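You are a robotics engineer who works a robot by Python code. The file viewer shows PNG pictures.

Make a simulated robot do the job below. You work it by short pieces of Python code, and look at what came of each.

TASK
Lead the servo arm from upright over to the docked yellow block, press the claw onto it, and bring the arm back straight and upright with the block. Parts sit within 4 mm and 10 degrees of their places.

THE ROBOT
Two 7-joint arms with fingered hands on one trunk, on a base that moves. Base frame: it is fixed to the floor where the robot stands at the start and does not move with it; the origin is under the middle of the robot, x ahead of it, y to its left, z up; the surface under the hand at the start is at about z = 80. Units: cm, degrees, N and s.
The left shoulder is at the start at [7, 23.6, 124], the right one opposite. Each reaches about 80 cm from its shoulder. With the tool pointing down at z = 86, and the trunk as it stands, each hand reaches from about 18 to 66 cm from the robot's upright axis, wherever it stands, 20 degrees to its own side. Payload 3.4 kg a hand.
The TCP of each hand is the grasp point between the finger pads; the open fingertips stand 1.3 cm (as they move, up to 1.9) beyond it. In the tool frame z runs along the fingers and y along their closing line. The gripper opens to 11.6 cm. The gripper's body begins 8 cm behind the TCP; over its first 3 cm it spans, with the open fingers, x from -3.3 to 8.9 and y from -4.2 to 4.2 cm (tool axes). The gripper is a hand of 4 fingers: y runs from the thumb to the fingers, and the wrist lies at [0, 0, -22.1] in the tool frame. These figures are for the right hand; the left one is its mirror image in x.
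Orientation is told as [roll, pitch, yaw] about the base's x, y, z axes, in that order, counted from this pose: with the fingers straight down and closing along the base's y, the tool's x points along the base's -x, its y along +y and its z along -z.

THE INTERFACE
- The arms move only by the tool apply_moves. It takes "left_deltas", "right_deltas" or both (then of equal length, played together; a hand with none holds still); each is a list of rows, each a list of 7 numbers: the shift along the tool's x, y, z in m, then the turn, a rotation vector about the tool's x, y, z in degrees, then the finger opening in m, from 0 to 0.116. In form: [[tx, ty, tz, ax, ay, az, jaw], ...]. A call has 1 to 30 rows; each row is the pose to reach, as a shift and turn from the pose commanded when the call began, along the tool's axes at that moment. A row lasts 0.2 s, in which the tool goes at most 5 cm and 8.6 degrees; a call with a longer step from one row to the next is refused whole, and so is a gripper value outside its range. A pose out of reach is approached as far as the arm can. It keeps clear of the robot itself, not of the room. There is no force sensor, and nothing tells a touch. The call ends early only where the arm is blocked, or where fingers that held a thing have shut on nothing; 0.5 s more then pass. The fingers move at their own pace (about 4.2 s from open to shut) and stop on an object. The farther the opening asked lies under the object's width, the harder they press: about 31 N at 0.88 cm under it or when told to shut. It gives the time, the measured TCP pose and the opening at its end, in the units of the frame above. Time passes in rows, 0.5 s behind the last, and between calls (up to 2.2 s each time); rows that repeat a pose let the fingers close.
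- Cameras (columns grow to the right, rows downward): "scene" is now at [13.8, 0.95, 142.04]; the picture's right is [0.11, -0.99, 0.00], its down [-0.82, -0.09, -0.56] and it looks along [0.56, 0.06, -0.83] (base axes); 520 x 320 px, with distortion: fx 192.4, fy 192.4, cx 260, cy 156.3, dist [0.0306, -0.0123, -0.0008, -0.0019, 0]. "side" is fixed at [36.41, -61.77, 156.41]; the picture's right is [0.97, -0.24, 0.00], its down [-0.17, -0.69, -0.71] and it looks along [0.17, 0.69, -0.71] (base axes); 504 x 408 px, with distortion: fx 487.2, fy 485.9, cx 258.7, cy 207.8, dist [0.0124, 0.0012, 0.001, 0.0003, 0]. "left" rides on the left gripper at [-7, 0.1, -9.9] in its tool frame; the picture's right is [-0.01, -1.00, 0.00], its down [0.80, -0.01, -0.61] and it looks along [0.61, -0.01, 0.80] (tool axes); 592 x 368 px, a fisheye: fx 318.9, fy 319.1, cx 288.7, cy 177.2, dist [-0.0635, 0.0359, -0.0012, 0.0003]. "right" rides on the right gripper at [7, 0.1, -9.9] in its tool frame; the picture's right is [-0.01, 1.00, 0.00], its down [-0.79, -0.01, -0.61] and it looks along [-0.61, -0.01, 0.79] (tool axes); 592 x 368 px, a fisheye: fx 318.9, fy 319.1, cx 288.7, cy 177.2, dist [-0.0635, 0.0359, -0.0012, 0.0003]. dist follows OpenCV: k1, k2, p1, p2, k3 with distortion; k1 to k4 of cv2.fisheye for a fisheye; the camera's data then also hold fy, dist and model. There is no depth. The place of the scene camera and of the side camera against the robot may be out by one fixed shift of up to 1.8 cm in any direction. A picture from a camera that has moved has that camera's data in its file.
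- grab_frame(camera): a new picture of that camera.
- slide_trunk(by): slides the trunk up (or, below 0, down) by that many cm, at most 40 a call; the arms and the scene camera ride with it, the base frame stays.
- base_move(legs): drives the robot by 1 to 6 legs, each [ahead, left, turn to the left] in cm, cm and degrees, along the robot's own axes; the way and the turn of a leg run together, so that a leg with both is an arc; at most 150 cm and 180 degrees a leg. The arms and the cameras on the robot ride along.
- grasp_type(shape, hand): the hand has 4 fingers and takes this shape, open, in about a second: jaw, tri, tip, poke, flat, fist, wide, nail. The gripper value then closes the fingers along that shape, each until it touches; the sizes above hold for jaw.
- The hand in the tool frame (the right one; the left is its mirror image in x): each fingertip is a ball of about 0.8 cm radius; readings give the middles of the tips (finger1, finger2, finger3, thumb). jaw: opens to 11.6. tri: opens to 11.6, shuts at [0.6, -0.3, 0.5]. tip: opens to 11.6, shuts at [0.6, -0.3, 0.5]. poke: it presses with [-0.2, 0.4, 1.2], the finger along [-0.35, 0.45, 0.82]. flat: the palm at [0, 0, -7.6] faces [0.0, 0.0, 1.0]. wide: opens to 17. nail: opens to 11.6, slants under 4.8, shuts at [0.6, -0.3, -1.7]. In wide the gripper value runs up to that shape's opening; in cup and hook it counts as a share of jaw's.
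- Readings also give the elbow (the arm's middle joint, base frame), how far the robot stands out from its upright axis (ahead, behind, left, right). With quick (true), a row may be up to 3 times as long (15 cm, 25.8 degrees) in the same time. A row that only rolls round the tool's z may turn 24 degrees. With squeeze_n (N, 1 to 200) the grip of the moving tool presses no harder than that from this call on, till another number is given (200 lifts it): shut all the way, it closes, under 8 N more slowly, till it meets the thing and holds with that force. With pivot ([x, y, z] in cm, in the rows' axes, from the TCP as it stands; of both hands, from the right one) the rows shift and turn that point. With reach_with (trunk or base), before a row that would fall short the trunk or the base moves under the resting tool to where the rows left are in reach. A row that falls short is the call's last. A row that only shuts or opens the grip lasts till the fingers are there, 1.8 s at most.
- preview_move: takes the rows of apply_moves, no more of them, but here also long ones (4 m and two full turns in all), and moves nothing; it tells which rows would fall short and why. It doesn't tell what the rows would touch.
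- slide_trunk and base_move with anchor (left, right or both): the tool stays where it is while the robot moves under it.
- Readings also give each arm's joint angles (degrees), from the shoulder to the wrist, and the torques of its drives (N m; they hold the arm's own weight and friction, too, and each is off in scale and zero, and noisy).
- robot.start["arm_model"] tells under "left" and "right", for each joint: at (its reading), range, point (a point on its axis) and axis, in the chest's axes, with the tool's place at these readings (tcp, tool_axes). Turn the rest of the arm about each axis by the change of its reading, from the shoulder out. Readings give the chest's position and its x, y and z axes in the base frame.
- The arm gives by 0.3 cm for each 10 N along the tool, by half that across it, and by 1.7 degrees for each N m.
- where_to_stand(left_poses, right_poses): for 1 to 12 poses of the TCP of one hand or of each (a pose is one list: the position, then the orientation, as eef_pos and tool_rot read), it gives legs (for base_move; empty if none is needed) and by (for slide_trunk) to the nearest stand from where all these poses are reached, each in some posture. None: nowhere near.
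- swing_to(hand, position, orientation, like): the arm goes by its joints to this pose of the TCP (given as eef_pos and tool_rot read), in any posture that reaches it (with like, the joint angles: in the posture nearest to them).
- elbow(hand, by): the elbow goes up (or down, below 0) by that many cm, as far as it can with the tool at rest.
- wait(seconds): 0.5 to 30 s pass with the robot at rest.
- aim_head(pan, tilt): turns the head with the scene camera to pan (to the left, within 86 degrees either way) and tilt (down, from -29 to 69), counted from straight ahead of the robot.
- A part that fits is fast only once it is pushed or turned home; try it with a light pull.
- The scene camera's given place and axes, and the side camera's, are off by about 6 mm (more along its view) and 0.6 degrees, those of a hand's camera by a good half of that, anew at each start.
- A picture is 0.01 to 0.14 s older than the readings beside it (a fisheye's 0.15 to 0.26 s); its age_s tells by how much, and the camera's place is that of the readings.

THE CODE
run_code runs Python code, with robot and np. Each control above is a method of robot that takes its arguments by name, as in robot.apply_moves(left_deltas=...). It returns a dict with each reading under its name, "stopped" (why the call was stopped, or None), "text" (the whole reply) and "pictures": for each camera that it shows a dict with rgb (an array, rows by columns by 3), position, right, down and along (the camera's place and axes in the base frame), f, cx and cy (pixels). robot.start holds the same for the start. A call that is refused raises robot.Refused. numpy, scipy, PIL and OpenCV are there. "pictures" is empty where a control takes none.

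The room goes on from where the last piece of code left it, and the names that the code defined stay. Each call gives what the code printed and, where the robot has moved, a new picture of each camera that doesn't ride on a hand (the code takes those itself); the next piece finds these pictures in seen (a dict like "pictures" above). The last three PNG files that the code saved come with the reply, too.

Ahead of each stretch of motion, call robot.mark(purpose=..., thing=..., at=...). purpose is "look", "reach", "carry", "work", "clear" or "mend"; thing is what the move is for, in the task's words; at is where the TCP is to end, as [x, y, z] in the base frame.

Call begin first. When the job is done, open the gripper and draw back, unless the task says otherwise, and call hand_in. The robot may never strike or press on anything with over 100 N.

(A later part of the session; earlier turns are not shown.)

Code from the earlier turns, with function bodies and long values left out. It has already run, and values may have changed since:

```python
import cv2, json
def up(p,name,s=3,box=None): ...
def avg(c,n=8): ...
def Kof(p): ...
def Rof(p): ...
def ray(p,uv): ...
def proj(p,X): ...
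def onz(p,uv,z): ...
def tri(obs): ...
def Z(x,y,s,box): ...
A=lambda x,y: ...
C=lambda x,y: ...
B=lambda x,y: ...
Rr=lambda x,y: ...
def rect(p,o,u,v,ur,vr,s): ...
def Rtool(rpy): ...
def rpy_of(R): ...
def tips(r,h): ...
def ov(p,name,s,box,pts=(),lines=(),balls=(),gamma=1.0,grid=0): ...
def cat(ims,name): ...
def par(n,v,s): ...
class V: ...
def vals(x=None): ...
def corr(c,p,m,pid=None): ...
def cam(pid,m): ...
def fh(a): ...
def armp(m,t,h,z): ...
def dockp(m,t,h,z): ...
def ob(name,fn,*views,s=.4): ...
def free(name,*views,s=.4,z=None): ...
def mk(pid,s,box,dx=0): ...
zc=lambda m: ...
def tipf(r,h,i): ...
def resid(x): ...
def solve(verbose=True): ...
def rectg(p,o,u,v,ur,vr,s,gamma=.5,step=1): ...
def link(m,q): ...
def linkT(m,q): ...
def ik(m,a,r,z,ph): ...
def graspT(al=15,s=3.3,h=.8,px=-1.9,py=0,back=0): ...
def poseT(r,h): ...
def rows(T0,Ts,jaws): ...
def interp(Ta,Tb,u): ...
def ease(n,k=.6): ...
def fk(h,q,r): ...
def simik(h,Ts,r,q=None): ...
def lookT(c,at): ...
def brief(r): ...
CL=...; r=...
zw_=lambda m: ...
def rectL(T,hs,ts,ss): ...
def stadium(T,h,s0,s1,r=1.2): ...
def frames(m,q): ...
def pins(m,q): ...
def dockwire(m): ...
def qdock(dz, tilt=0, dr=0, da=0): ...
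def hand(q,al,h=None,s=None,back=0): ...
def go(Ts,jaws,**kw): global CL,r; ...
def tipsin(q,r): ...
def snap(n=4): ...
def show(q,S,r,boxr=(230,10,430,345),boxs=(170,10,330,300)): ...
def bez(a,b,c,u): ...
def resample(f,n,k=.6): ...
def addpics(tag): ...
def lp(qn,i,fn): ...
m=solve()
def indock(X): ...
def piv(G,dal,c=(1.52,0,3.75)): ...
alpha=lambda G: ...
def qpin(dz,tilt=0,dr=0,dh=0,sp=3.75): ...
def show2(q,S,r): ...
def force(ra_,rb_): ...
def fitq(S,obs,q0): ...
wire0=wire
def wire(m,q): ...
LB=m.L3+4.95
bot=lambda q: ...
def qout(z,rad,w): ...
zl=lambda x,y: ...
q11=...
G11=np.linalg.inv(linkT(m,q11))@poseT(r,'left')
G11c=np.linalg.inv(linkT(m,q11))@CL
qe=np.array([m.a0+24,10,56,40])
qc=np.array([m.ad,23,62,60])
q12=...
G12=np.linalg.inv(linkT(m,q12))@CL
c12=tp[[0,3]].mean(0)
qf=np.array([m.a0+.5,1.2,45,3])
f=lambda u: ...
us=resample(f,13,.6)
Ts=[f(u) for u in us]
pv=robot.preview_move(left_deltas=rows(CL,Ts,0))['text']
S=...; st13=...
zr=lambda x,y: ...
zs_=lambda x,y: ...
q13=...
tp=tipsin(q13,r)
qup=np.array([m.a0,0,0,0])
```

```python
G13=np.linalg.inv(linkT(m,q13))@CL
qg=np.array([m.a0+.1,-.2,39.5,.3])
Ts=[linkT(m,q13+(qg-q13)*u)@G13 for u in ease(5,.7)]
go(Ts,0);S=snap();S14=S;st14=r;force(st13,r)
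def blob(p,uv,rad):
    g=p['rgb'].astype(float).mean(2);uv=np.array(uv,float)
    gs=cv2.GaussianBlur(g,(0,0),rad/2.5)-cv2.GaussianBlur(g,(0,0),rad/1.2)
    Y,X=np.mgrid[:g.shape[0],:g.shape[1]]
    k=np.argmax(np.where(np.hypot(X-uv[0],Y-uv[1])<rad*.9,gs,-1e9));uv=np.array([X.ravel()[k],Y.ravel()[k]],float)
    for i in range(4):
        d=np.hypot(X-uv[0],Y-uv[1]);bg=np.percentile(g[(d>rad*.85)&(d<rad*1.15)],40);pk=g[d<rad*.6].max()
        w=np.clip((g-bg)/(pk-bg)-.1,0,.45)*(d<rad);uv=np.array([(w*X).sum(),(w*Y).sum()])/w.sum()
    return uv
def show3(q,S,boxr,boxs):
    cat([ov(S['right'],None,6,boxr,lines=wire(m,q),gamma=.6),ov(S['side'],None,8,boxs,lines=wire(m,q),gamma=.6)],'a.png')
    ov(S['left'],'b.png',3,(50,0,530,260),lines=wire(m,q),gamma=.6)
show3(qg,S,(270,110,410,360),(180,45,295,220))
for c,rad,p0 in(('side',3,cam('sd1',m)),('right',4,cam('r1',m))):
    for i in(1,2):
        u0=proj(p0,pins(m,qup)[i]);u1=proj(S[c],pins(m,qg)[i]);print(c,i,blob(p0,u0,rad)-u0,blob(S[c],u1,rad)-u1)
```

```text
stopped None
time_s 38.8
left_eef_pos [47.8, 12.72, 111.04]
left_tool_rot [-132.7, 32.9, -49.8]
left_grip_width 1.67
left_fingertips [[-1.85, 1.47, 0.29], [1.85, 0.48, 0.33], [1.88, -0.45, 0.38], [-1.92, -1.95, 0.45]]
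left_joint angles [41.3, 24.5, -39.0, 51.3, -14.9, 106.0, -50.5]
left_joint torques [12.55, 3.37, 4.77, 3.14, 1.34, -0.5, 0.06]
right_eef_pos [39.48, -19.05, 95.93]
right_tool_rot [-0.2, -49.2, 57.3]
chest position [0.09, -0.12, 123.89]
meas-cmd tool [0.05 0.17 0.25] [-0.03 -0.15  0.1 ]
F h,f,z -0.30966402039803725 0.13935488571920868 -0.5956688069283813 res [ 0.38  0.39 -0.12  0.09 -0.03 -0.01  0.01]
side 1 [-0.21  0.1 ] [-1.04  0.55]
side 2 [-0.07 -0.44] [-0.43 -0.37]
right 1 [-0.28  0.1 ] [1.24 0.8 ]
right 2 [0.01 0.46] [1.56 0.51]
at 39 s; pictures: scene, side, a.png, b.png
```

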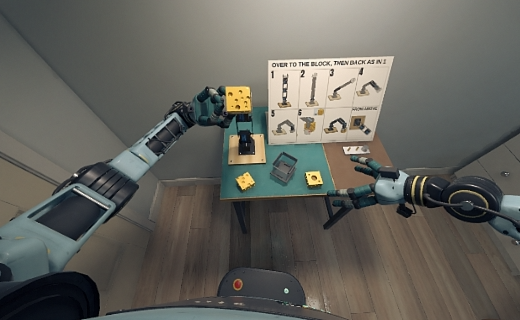

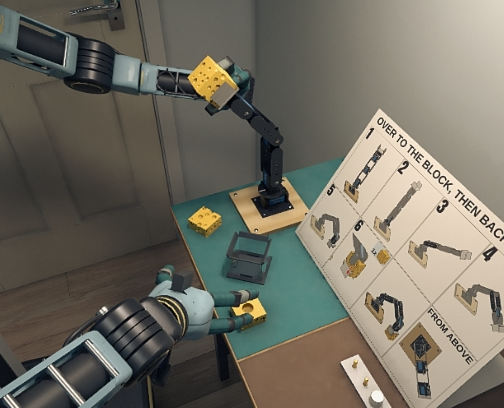

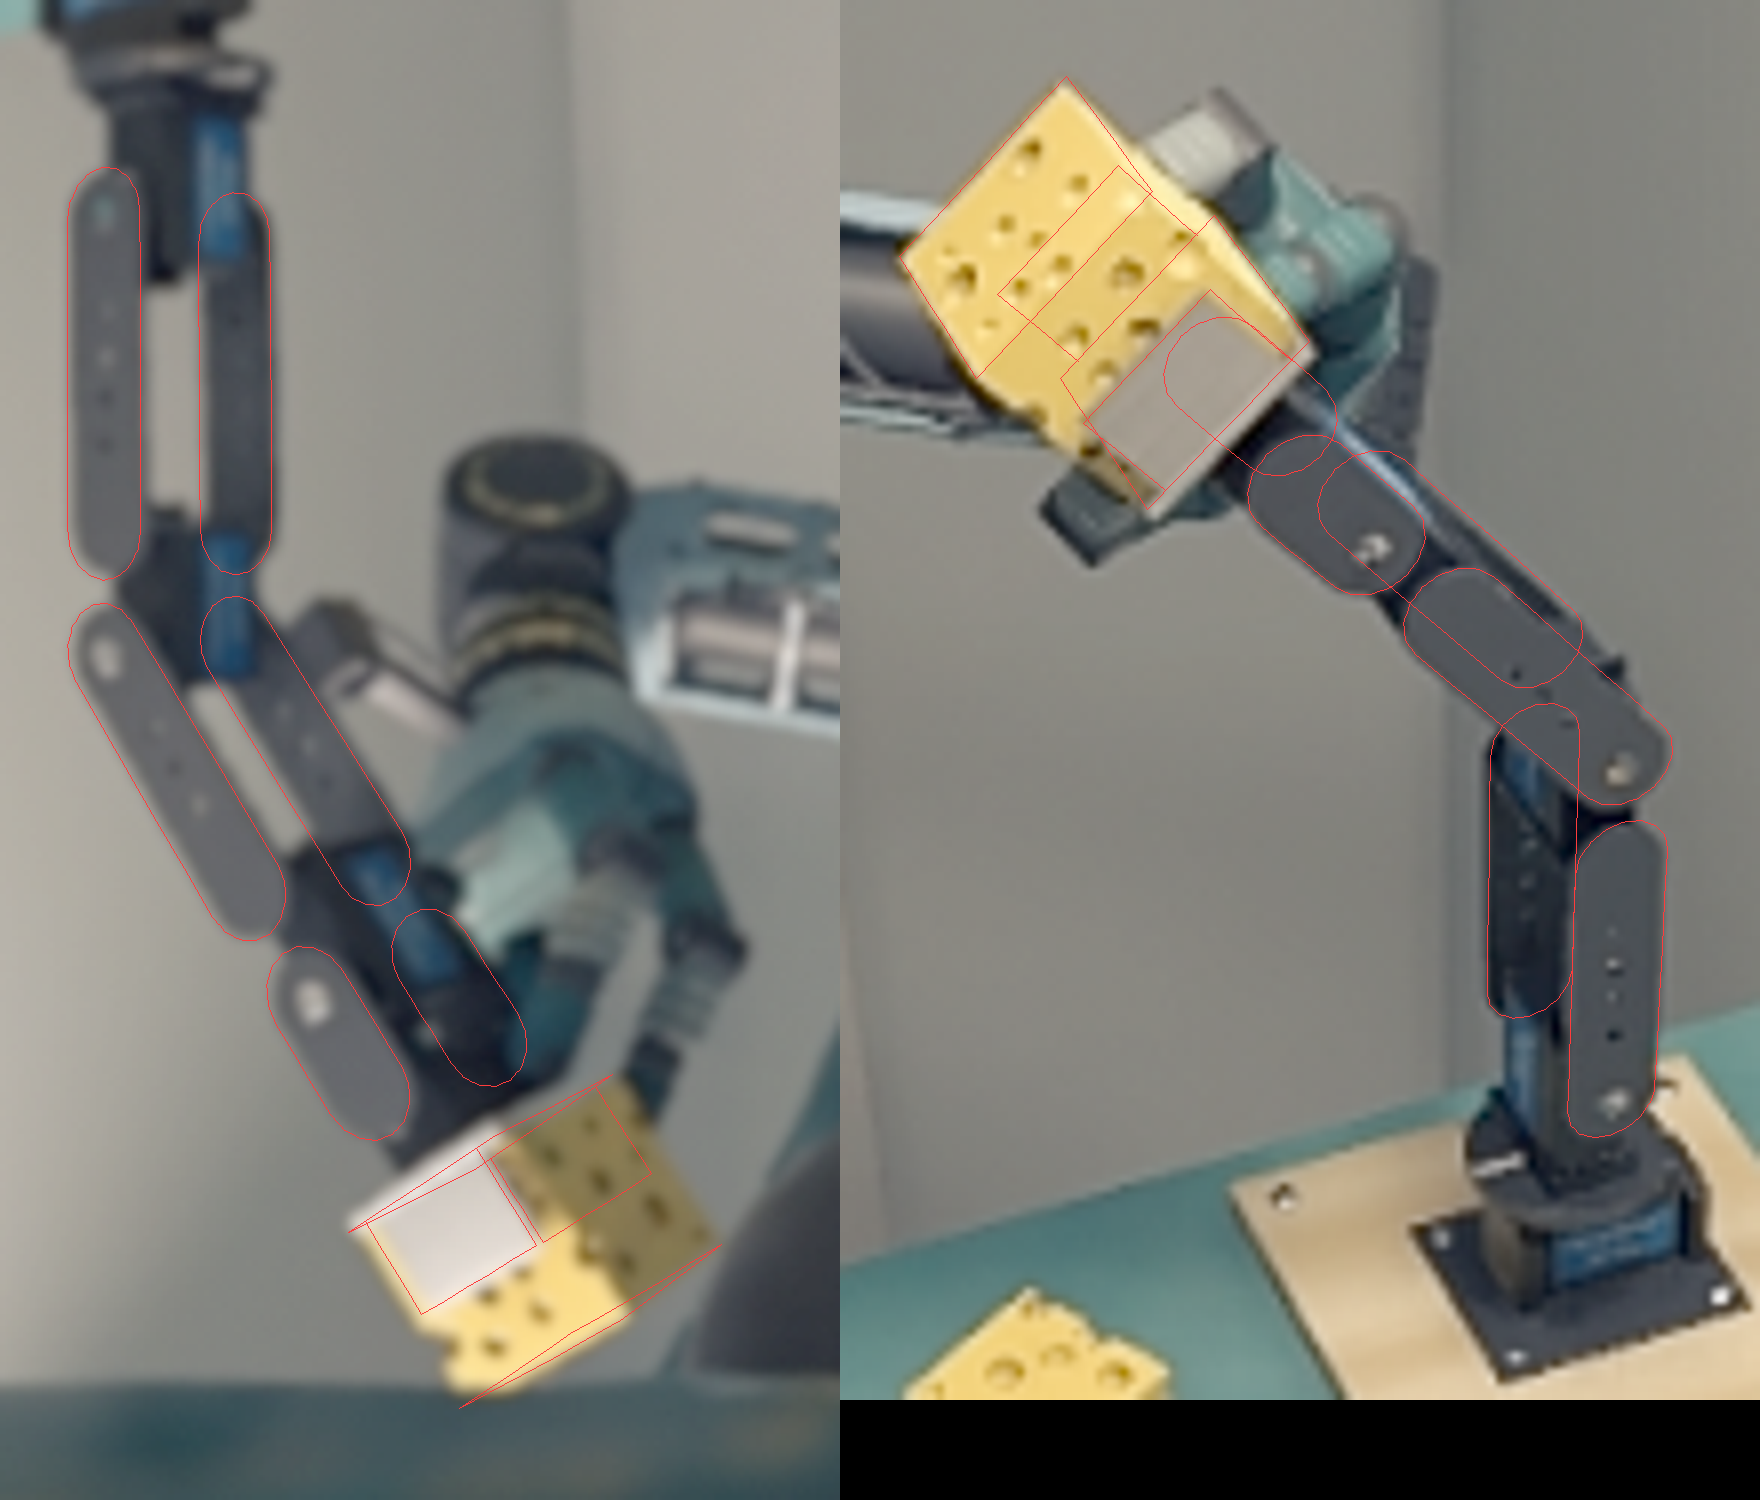

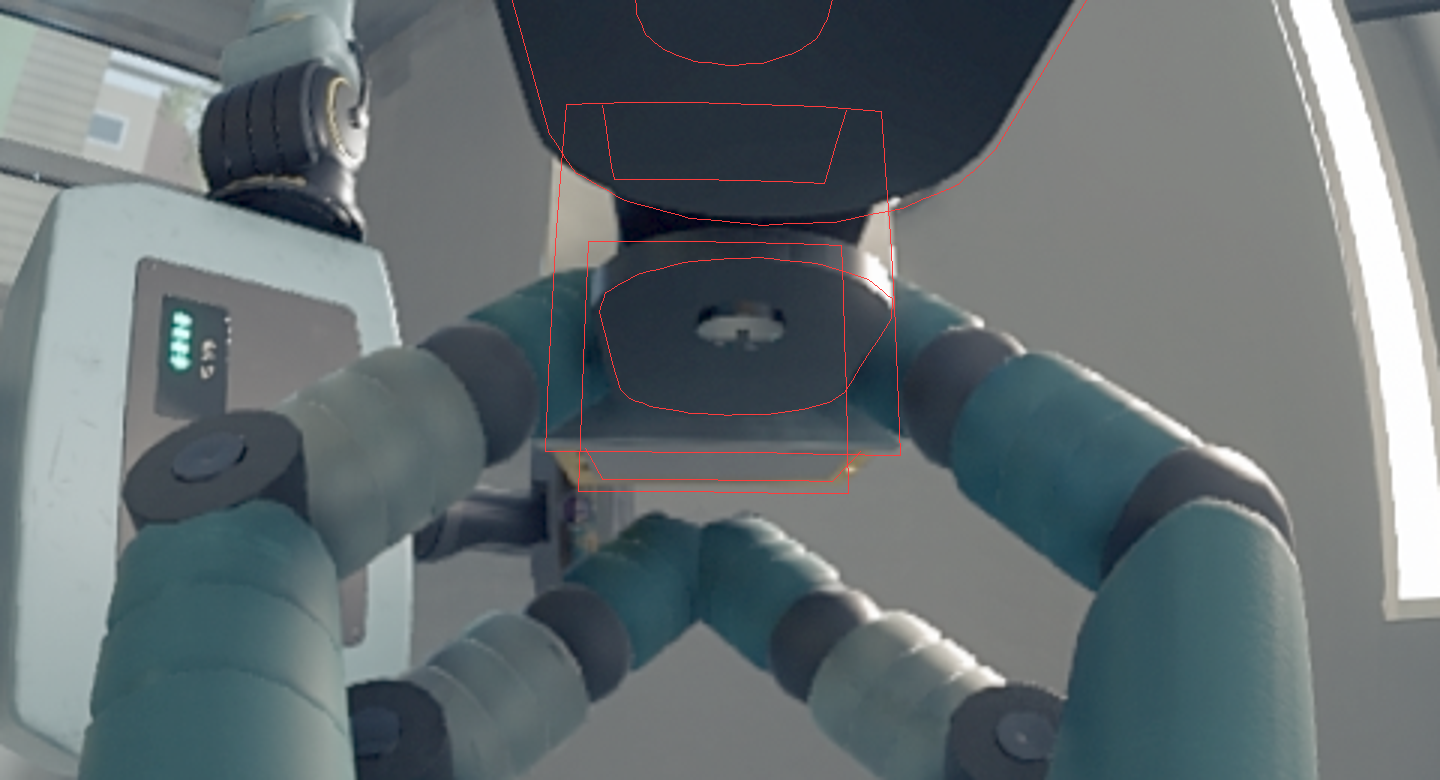

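```python
BI={}
for c,rad,p0 in(('side',3,cam('sd1',m)),('right',4,cam('r1',m))):
    for i in(1,2):
        u0=proj(p0,pins(m,qup)[i]);BI[c,i]=blob(p0,u0,rad)-u0
def pinobs(S,q): return [(c,i,[-m.wp,0,0],blob(S[c],proj(S[c],pins(m,q)[i]),rad)-BI[c,i]) for c,rad in(('side',3),('right',4)) for i in(1,2)]
zr=lambda x,y:Z(x,y,6,(270,110));zs_=lambda x,y:Z(x-840,y,8,(180,45))
q14=fitq(S,pinobs(S,qg)+[('left',2,[m.wl,0,0],zl(740,332)),('side',2,[2.49,-2.49,LB],zs_(1064,76)),('side',2,[2.49,2.49,LB],zs_(896,259)),('right',2,[-m.jh,m.jt,m.L3+m.jl],zr(540,1250)),('right',2,[-m.jh,-m.jt,m.L3+m.jl],zr(425,1318))],qg)
tp=tipsin(q14,r);print(tp)
G14=np.linalg.inv(linkT(m,q14))@interp(CL,poseT(r,'left'),.3)
qh=np.array([m.a0+.1,0.1,7,q14[3]])
def qq(u):
    q=q14+(qh-q14)*u;q[1]=q14[1]+(qh[1]-q14[1])*min(1,4*u);return q
Ts=[linkT(m,qq(u))@G14 for u in ease(10,.7)]
pv=robot.preview_move(left_deltas=rows(CL,Ts,0))['text'];print(pv)
if 'short' not in pv and np.abs(q14-qg).max()<2.5:
    go(Ts,0);S=snap();S15=S;st15=r
    show3(qh,S,(260,110,400,360),(215,15,330,220))
```

```text
q [190.23   0.83  37.79   1.2 ] 39.81931264061051 res [ 0.1 -0.2  0.2 -0.1 -0.7 -0.7 -1.6  0.6 -0.3  1.  -0.4  0.3 -0.1  0.3 -0.7  0.1 -0.5  0.2]
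[[ 1.69  1.93  3.33]
 [ 4.35  0.84  5.87]
 [ 4.33 -0.09  5.9 ]
 [ 1.5  -1.49  3.3 ]]
every row is in reach
left fingertips at the last pose, as now bent (base frame): [[53.8, 12.4, 113.0], [54.0, 15.3, 115.7], [55.0, 15.4, 115.8], [57.1, 12.9, 113.5]]
stopped None
time_s 41.5
left_eef_pos [54.63, 13.79, 114.42]
left_tool_rot [-170.8, 43.1, -74.9]
left_grip_width 1.67
left_fingertips [[-1.85, 1.47, 0.29], [1.85, 0.48, 0.33], [1.88, -0.45, 0.38], [-1.92, -1.95, 0.45]]
left_joint angles [38.7, 24.9, -36.9, 54.6, -2.0, 87.6, -26.0]
left_joint torques [12.3, 4.59, 5.42, 3.42, 1.49, -0.11, 0.07]
right_eef_pos [39.5, -19.11, 95.91]
right_tool_rot [-0.2, -49.2, 57.2]
chest position [0.12, -0.19, 123.89]
meas-cmd tool [0.01 0.31 0.43] [-0.3  -0.16 -0.05]
at 41 s; pictures: scene, side, a.png, b.png
```

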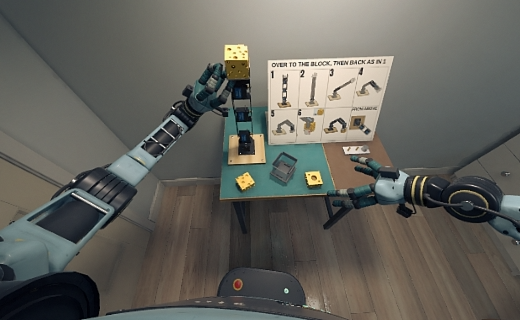

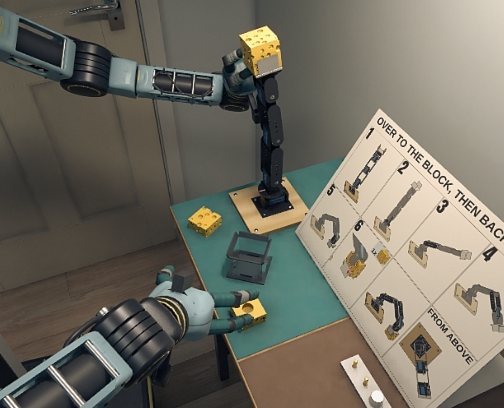

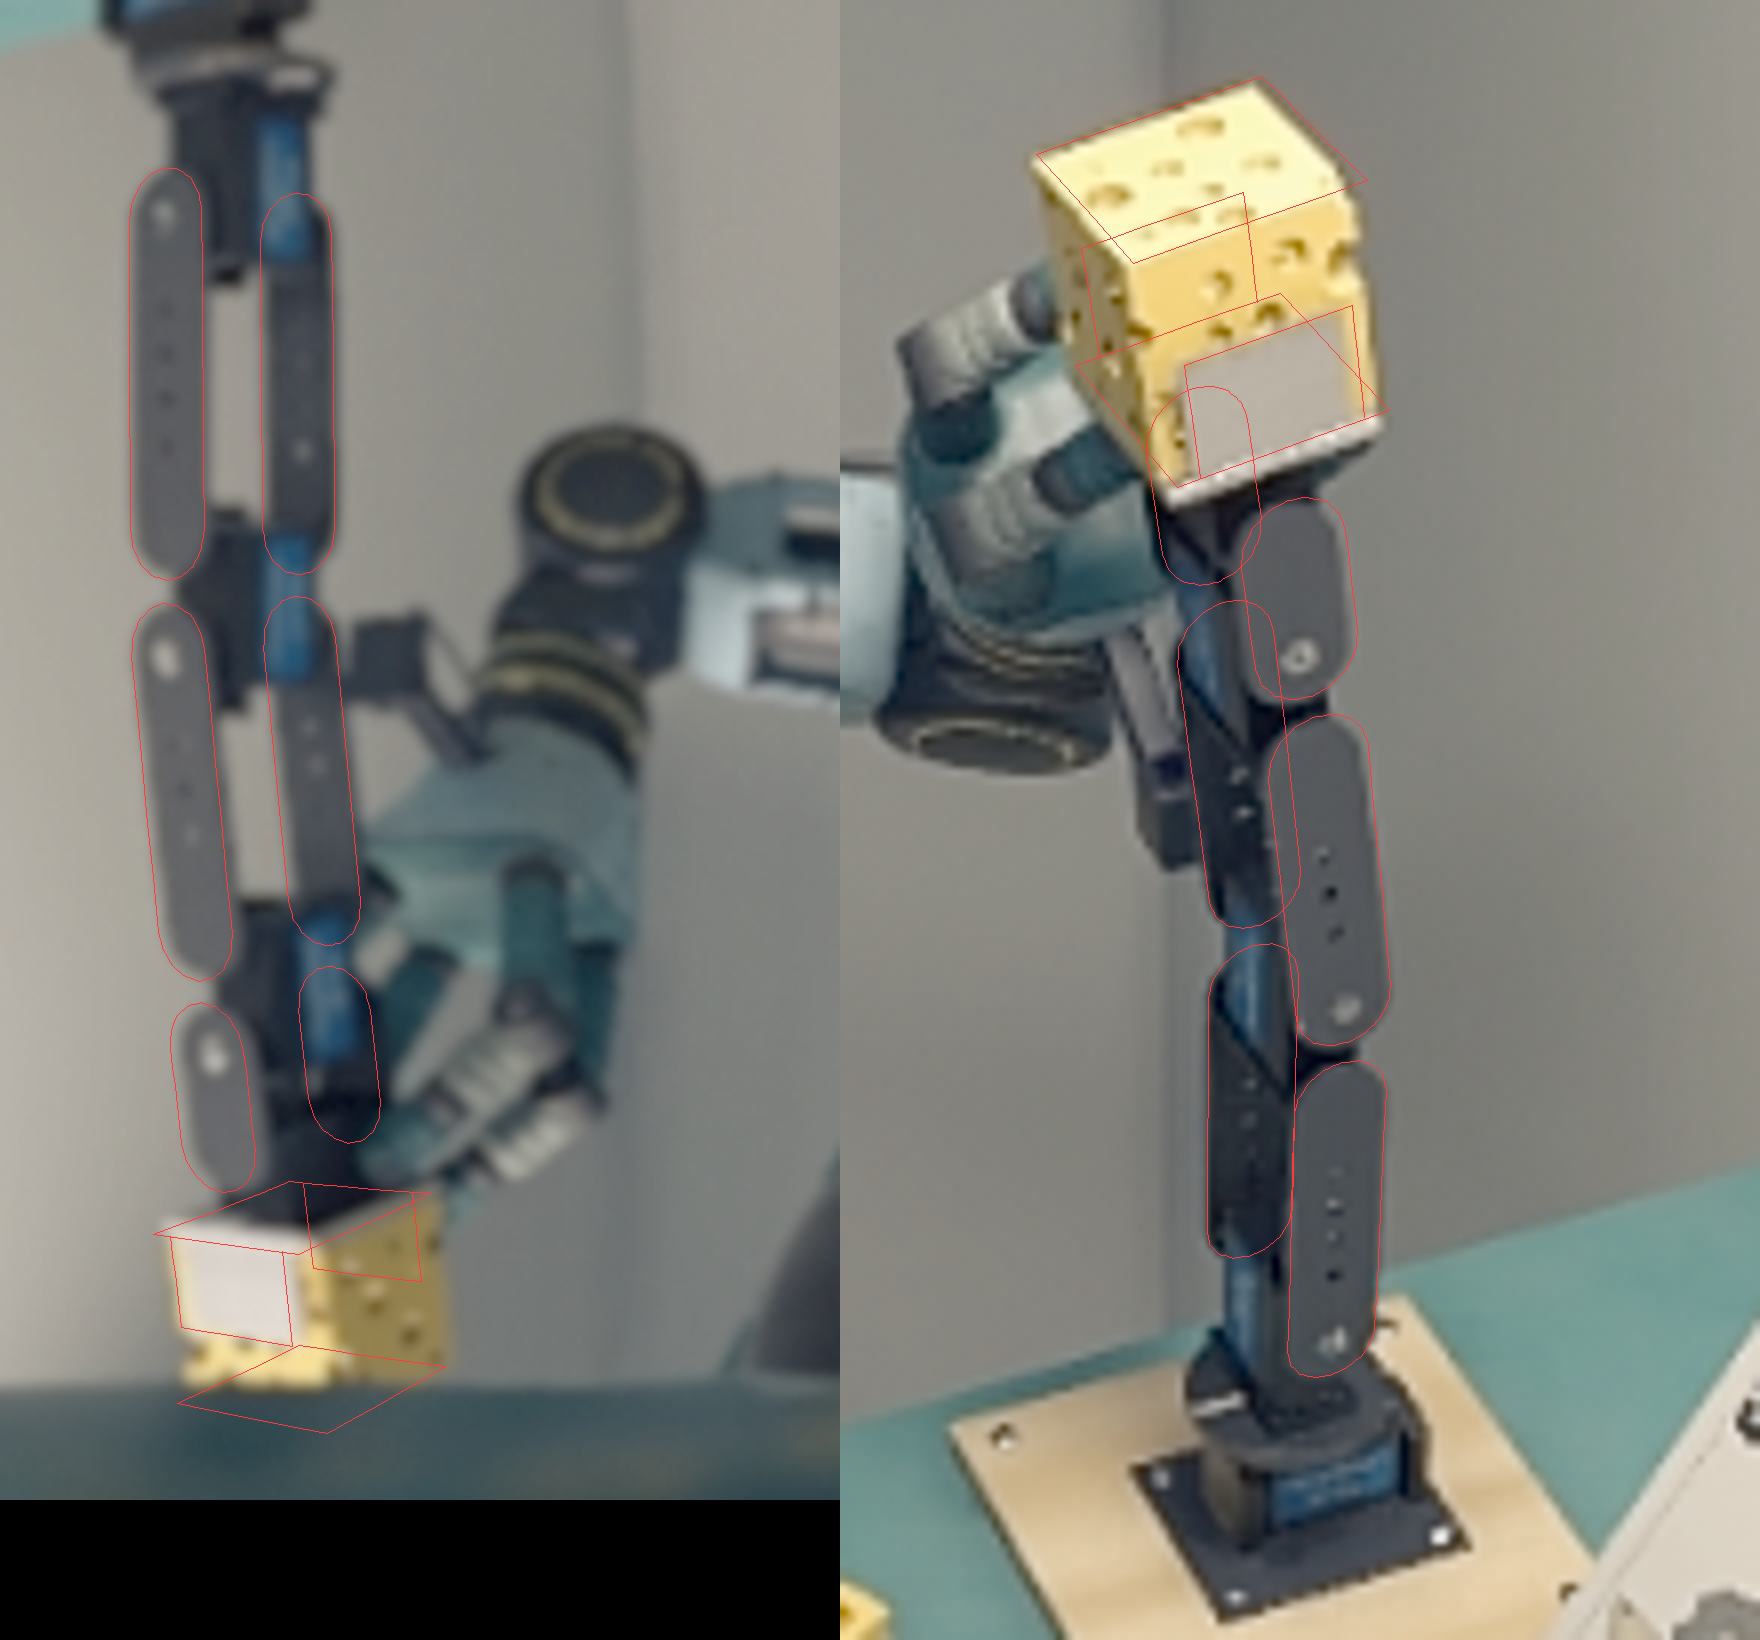

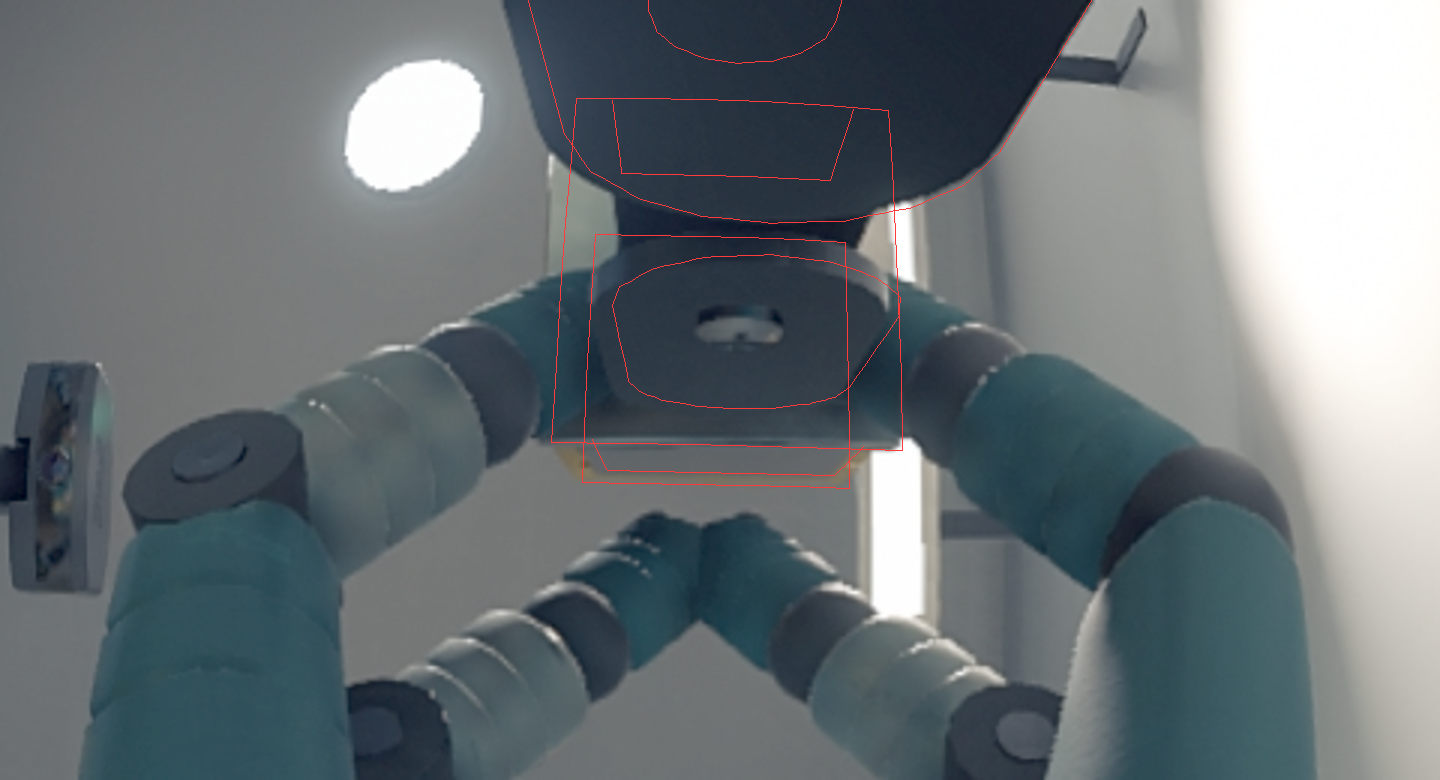

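```python
from scipy.ndimage import map_coordinates,gaussian_filter1d
def edge(p,T,h,t0,s,w=.55):
    ts=np.linspace(t0-w,t0+w,111);g=p['rgb'].astype(float).mean(2);prof=0
    for ds in np.linspace(-.5,.5,9):
        X=np.array([(T@[h,t,s+ds,1])[:3] for t in ts]);uv=proj(p,X);prof=prof+map_coordinates(g,[uv[:,1],uv[:,0]],order=3)
    d=np.abs(gaussian_filter1d(prof,6,order=1));d=np.clip(d-.5*d.max(),0,None);return (d*ts).sum()/d.sum()-t0
SP=[(0,3),(0,5),(0,6.8),(1,.8),(1,3.3),(1,6),(2,.6),(2,1.9)]
def offs(p,q,ref):
    F=frames(m,q);F0=frames(m,qup)
    return np.array([edge(p,F[i],-2.5,-1.2,s)-edge(ref,F0[i],-2.5,-1.2,s) for i,s in SP])
def estq(S,q):
    q=np.array(q,float)
    for it in range(2):
        o=offs(S['side'],q,cam('sd1',m));o2=offs(S['right'],q,cam('r1',m))
        H=np.array([[0,m.L1,m.L1+m.L2][i]+s for i,s in SP]);A_=np.c_[H,np.clip(H-m.L1,0,None)]
        x=np.linalg.lstsq(A_,o,rcond=None)[0];x2=np.linalg.lstsq(np.c_[A_,np.ones(len(H))],o2,rcond=None)[0]
        print('side',o,np.degrees(x)+q[1:3],'\nright',o2,np.degrees(x2[:2])+q[1:3]);q[1:3]+=np.degrees(x)
    return q
q15=estq(S,qh)
zr=lambda x,y:Z(x,y,6,(260,110));zs_=lambda x,y:Z(x-840,y,8,(215,15))
q15b=fitq(S,pinobs(S,q15)+[('left',2,[m.wl,0,0],zl(740,334)),('side',2,[2.49,-2.49,LB],zs_(1255,80)),('side',2,[2.49,2.49,LB],zs_(1030,160)),('side',2,[-2.49,2.49,LB],zs_(1125,266)),('right',2,[-m.jh,m.jt,m.L3+m.jl],zr(302,1348)),('right',2,[-m.jh,-m.jt,m.L3+m.jl],zr(190,1328))],q15)
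print(tipsin(q15b,r))
cat([ov(cam('sd1',m),None,12,(240,20,300,125),gamma=.6,lines=wire0(m,qup)),ov(S['side'],None,12,(232,20,292,125),gamma=.6,lines=wire(m,q15b))],'a.png')
ov(S['left'],'b.png',3,(50,0,530,260),lines=wire(m,q15b),gamma=.6)
```

```text
side [ 0.01 -0.    0.01  0.02  0.11  0.1   0.25  0.23] [0.16 8.12] 
right [0.14 0.13 0.14 0.16 0.22 0.25 0.32 0.29] [0.31 7.55]
side [ 0.01 -0.01  0.   -0.01  0.03 -0.03  0.03 -0.01] [0.15 8.13] 
right [0.14 0.13 0.14 0.13 0.15 0.12 0.12 0.06] [0.27 7.72]
q [188.87   0.2    7.81   0.41] 8.416429222153006 res [-0.3 -0.   0.1 -0.4 -0.5 -0.7 -0.9 -0.2 -0.2  0.6 -0.1 -0.1 -0.2 -0.5 -0.4 -0.1 -0.2 -0.2 -0.3  0.1]
[[ 1.46  1.96  3.51]
 [ 4.12  0.89  6.05]
 [ 4.11 -0.04  6.08]
 [ 1.3  -1.46  3.47]]
at 41 s; pictures: a.png, b.png
```

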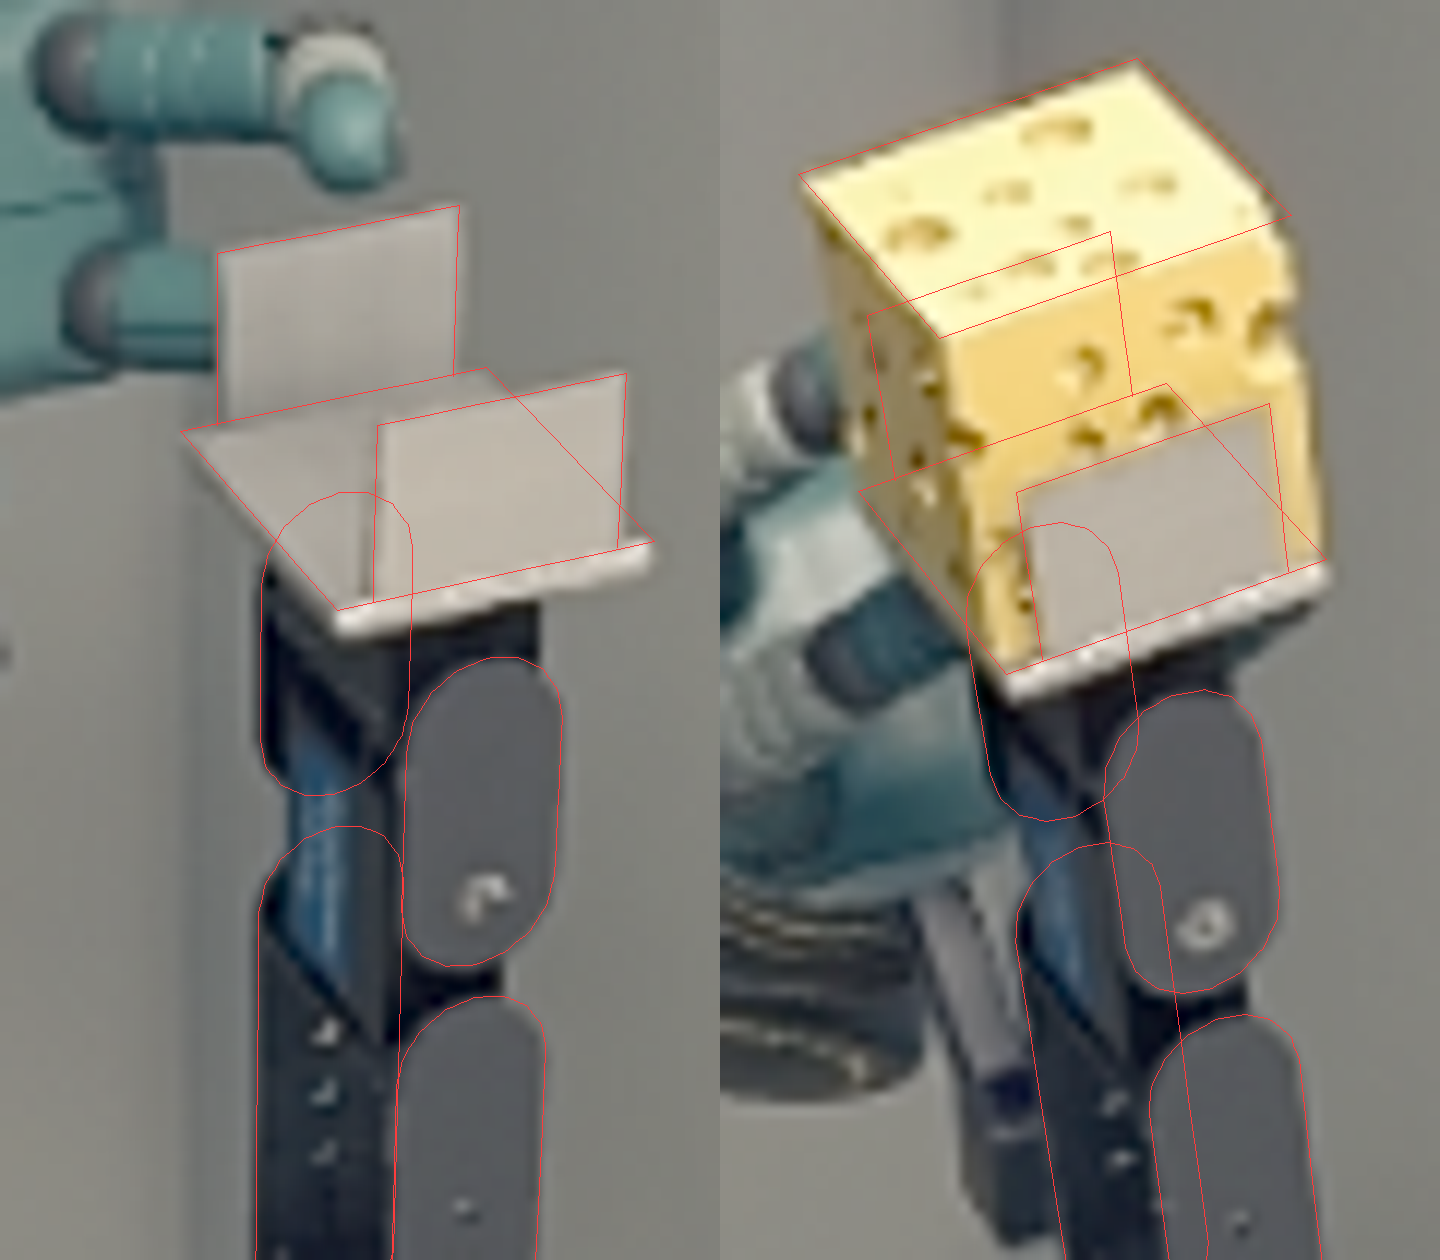

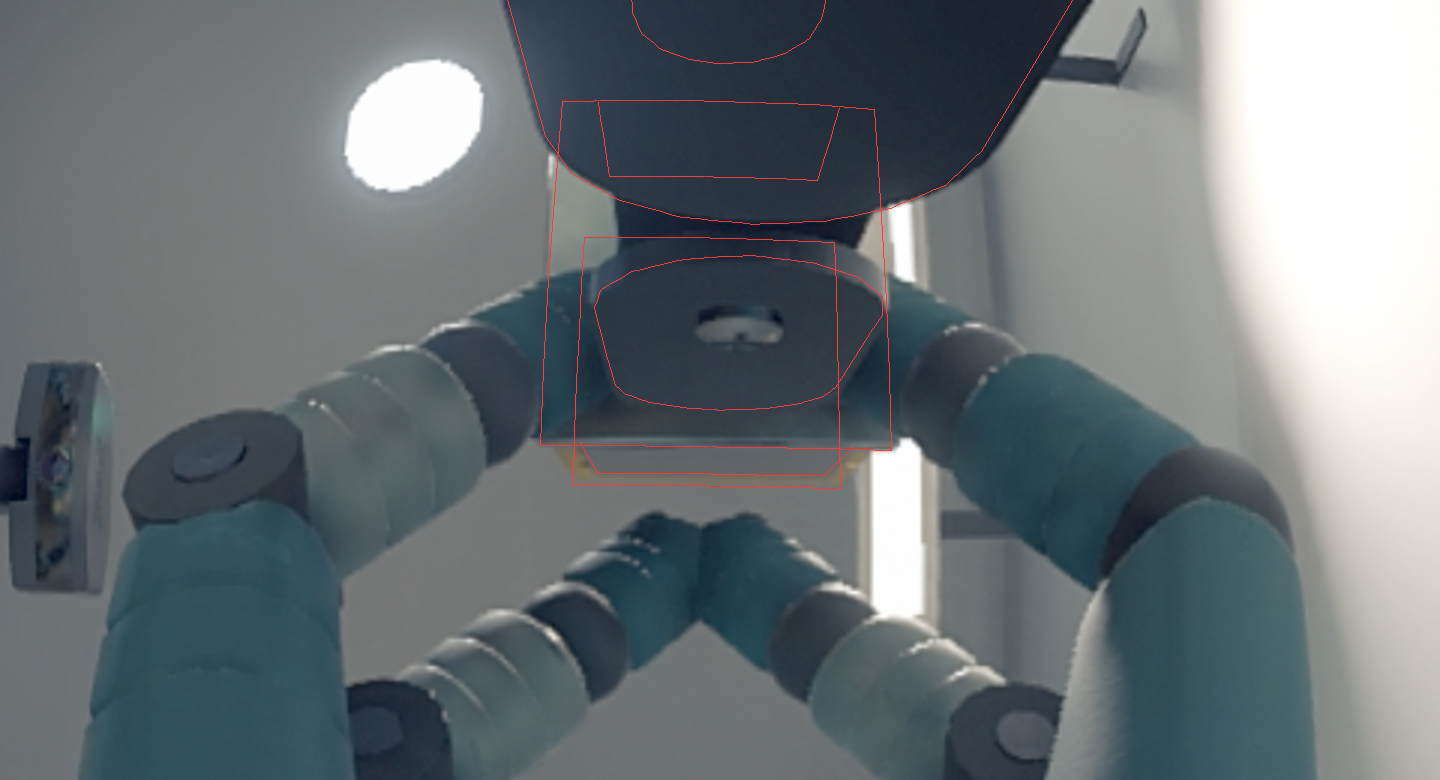

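```python
q15=np.array([m.a0,.17,7.95,.35]);G15=np.linalg.inv(linkT(m,q15))@CL
qi=np.array([m.a0,.17,-.15,.35])
go([linkT(m,q15+(qi-q15)*u)@G15 for u in ease(5,.8)],0);S=snap();S16=S;st16=r
q16=estq(S,qup)
show3(qup,S,(260,110,400,360),(215,15,330,220))
```

```text
stopped None
time_s 43.2
left_eef_pos [56.6, 14.14, 114.59]
left_tool_rot [178.2, 43.1, -82.3]
left_grip_width 1.67
left_fingertips [[-1.85, 1.47, 0.29], [1.85, 0.48, 0.33], [1.88, -0.45, 0.38], [-1.92, -1.95, 0.45]]
left_joint angles [37.8, 25.3, -36.6, 56.2, 0.5, 81.8, -20.8]
left_joint torques [12.22, 4.68, 5.54, 3.26, 1.44, 0.0, 0.08]
right_eef_pos [39.5, -19.11, 95.91]
right_tool_rot [-0.2, -49.2, 57.2]
chest position [0.14, -0.26, 124.05]
meas-cmd tool [0.   0.32 0.39] [-0.26  0.12  0.11]
side [0.01 0.   0.01 0.02 0.13 0.08 0.29 0.2 ] [0.09 1.03] 
right [0.15 0.15 0.2  0.22 0.27 0.21 0.31 0.31] [ 0.48 -0.04]
side [ 0.   -0.01 -0.   -0.02  0.05 -0.06  0.07 -0.05] [0.09 1.02] 
right [0.15 0.14 0.19 0.19 0.19 0.08 0.11 0.11] [0.39 0.26]
at 43 s; pictures: scene, side, a.png, b.png
```

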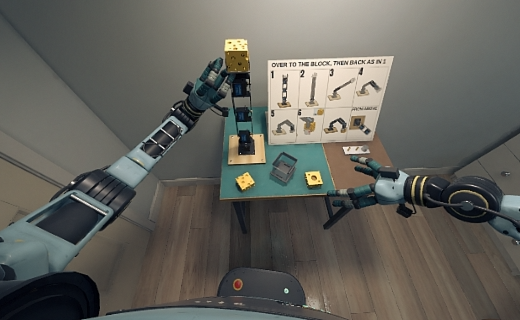

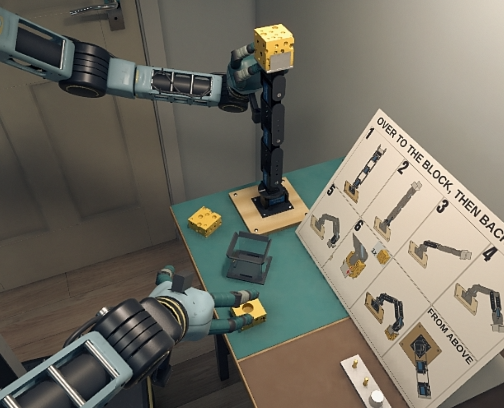

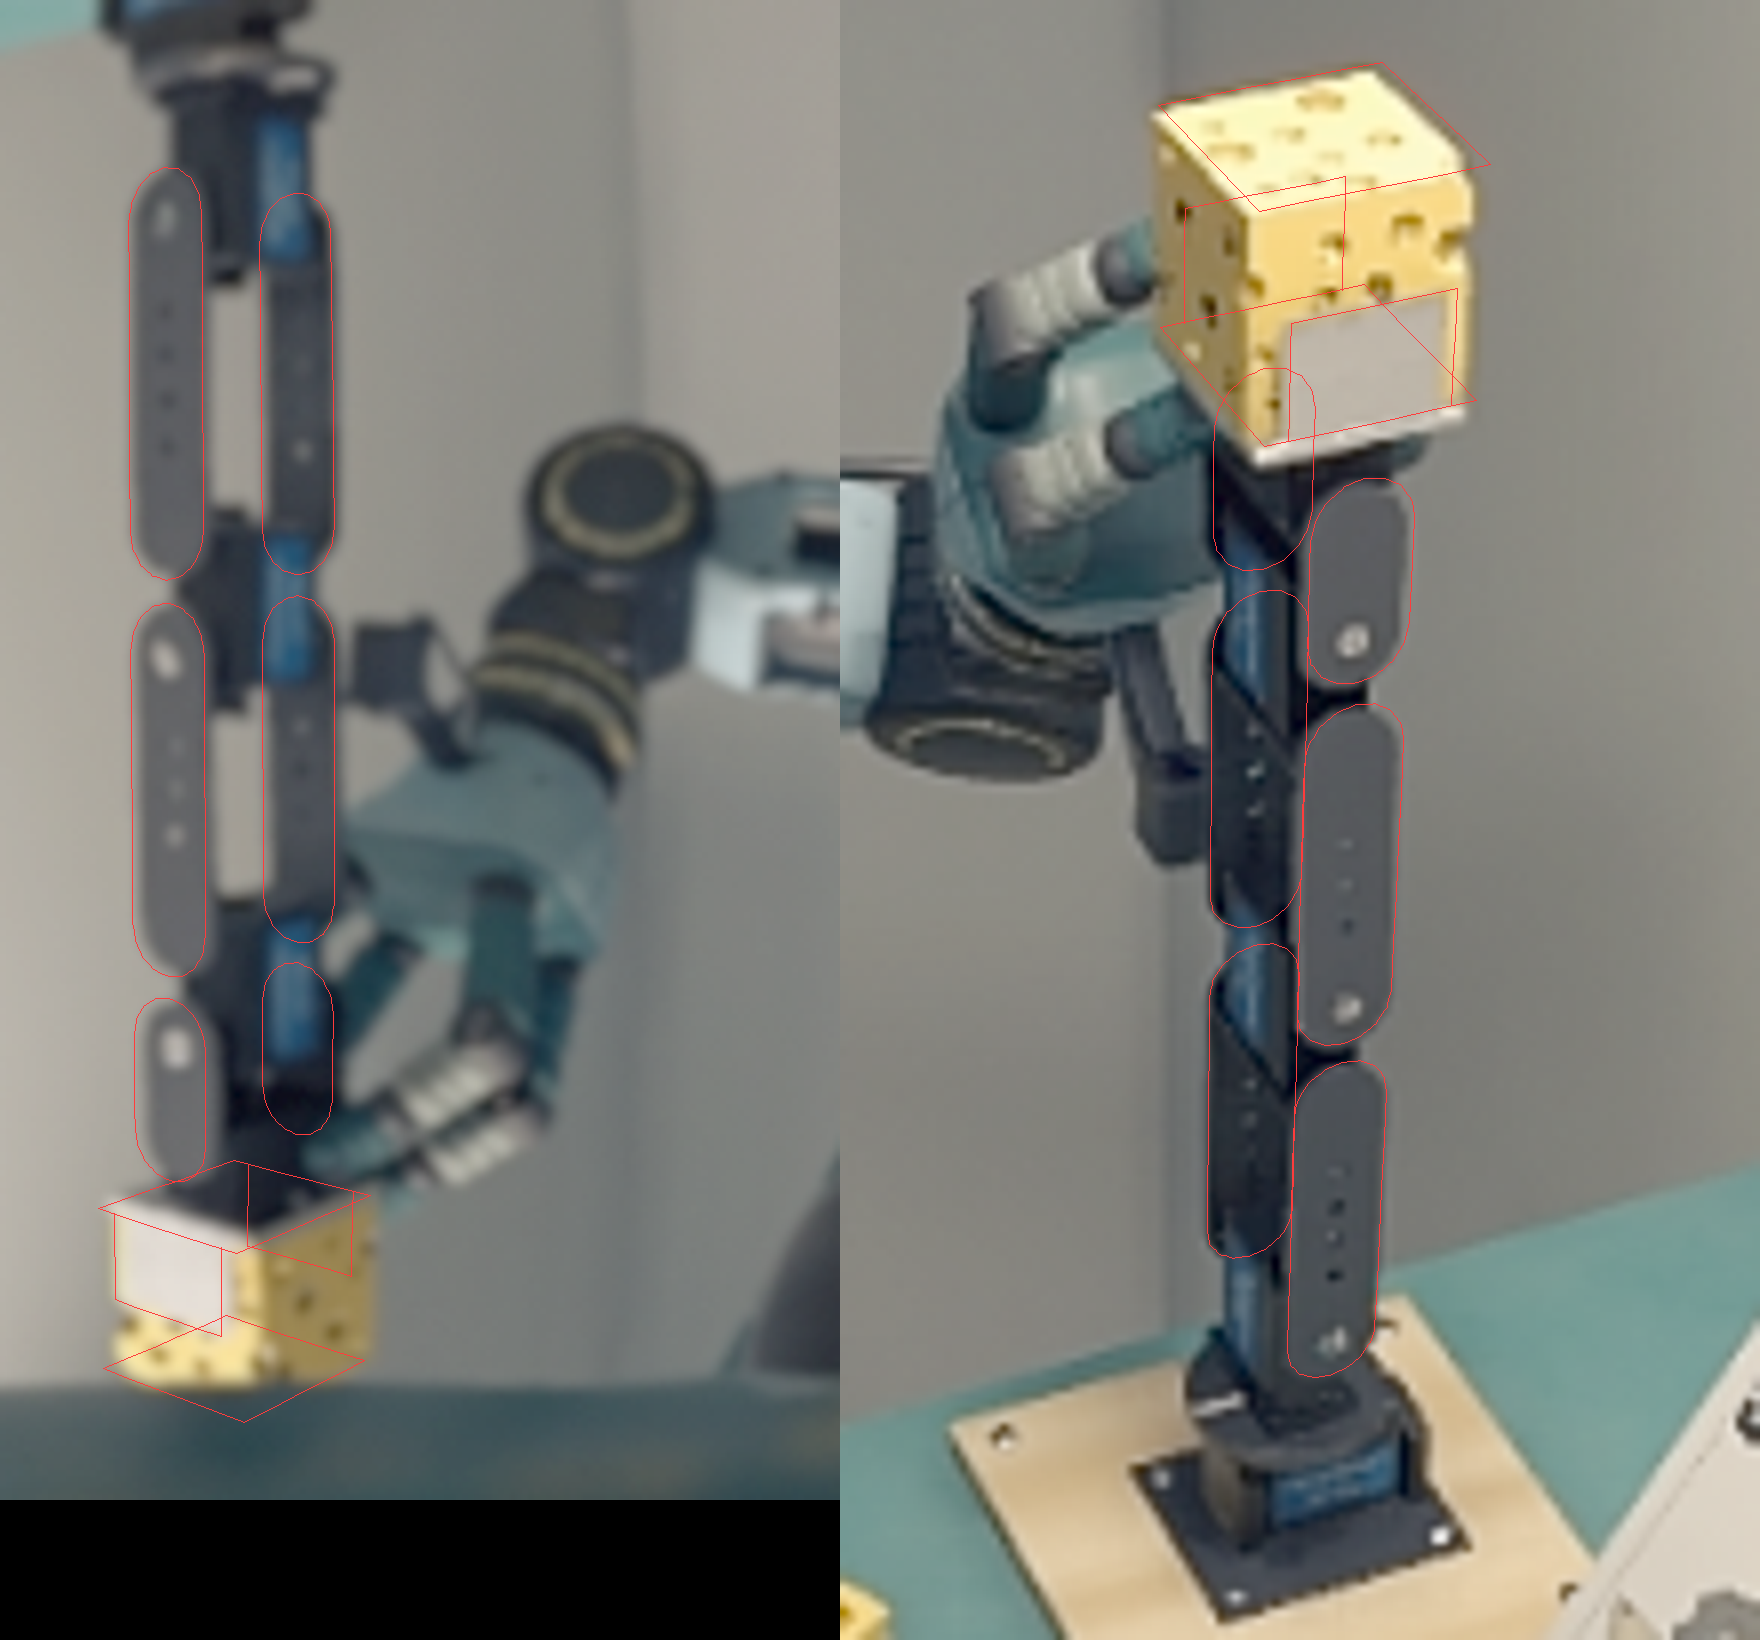

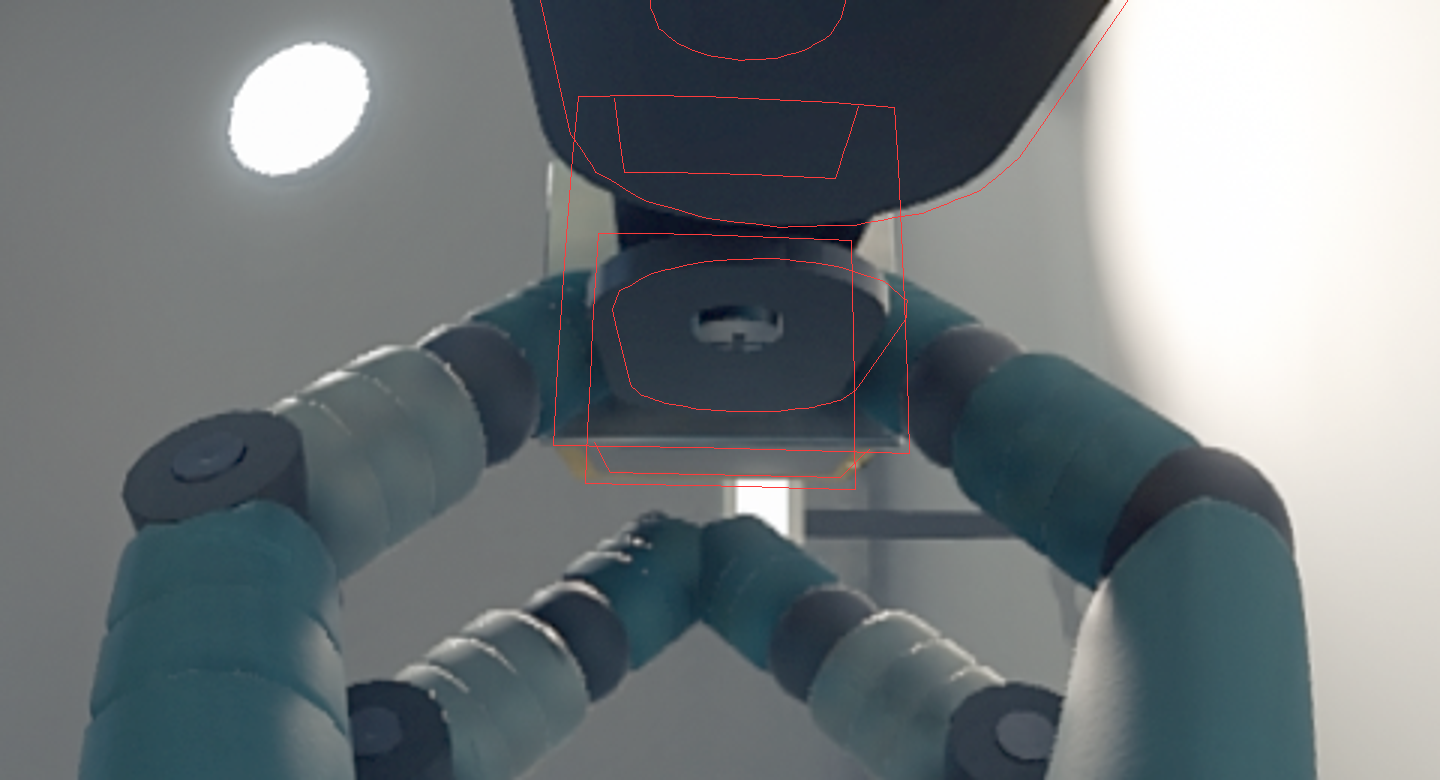

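```python
qj=qi+[0,0,-1.0,0]
go([linkT(m,qi+(qj-qi)*u)@G15 for u in(.6,1)],0);S=snap();S17=S;st17=r
q17=estq(S,qup)
show3(qup,S,(260,110,400,360),(215,15,330,220))
```

```text
stopped None
time_s 44.3
left_eef_pos [56.87, 14.26, 114.58]
left_tool_rot [176.6, 43.2, -83.2]
left_grip_width 1.67
left_fingertips [[-1.85, 1.47, 0.29], [1.85, 0.48, 0.33], [1.88, -0.45, 0.38], [-1.92, -1.95, 0.45]]
left_joint angles [37.5, 25.6, -36.5, 56.9, 0.8, 80.4, -20.4]
left_joint torques [12.53, 4.65, 5.71, 3.03, 1.5, 0.02, 0.04]
right_eef_pos [39.5, -19.12, 95.91]
right_tool_rot [-0.2, -49.2, 57.2]
chest position [0.14, -0.28, 124.05]
meas-cmd tool [0.05 0.28 0.33] [-0.01 -0.02  0.15]
side [ 0.01  0.01  0.    0.01  0.    0.01 -0.02 -0.01] [ 0.06 -0.2 ] 
right [0.14 0.14 0.13 0.14 0.15 0.13 0.15 0.08] [ 0.07 -0.25]
side [ 0.01  0.   -0.   -0.   -0.    0.01 -0.01  0.  ] [ 0.06 -0.2 ] 
right [0.14 0.14 0.13 0.13 0.15 0.13 0.17 0.09] [ 0.07 -0.24]
at 44 s; pictures: scene, side, a.png, b.png
```

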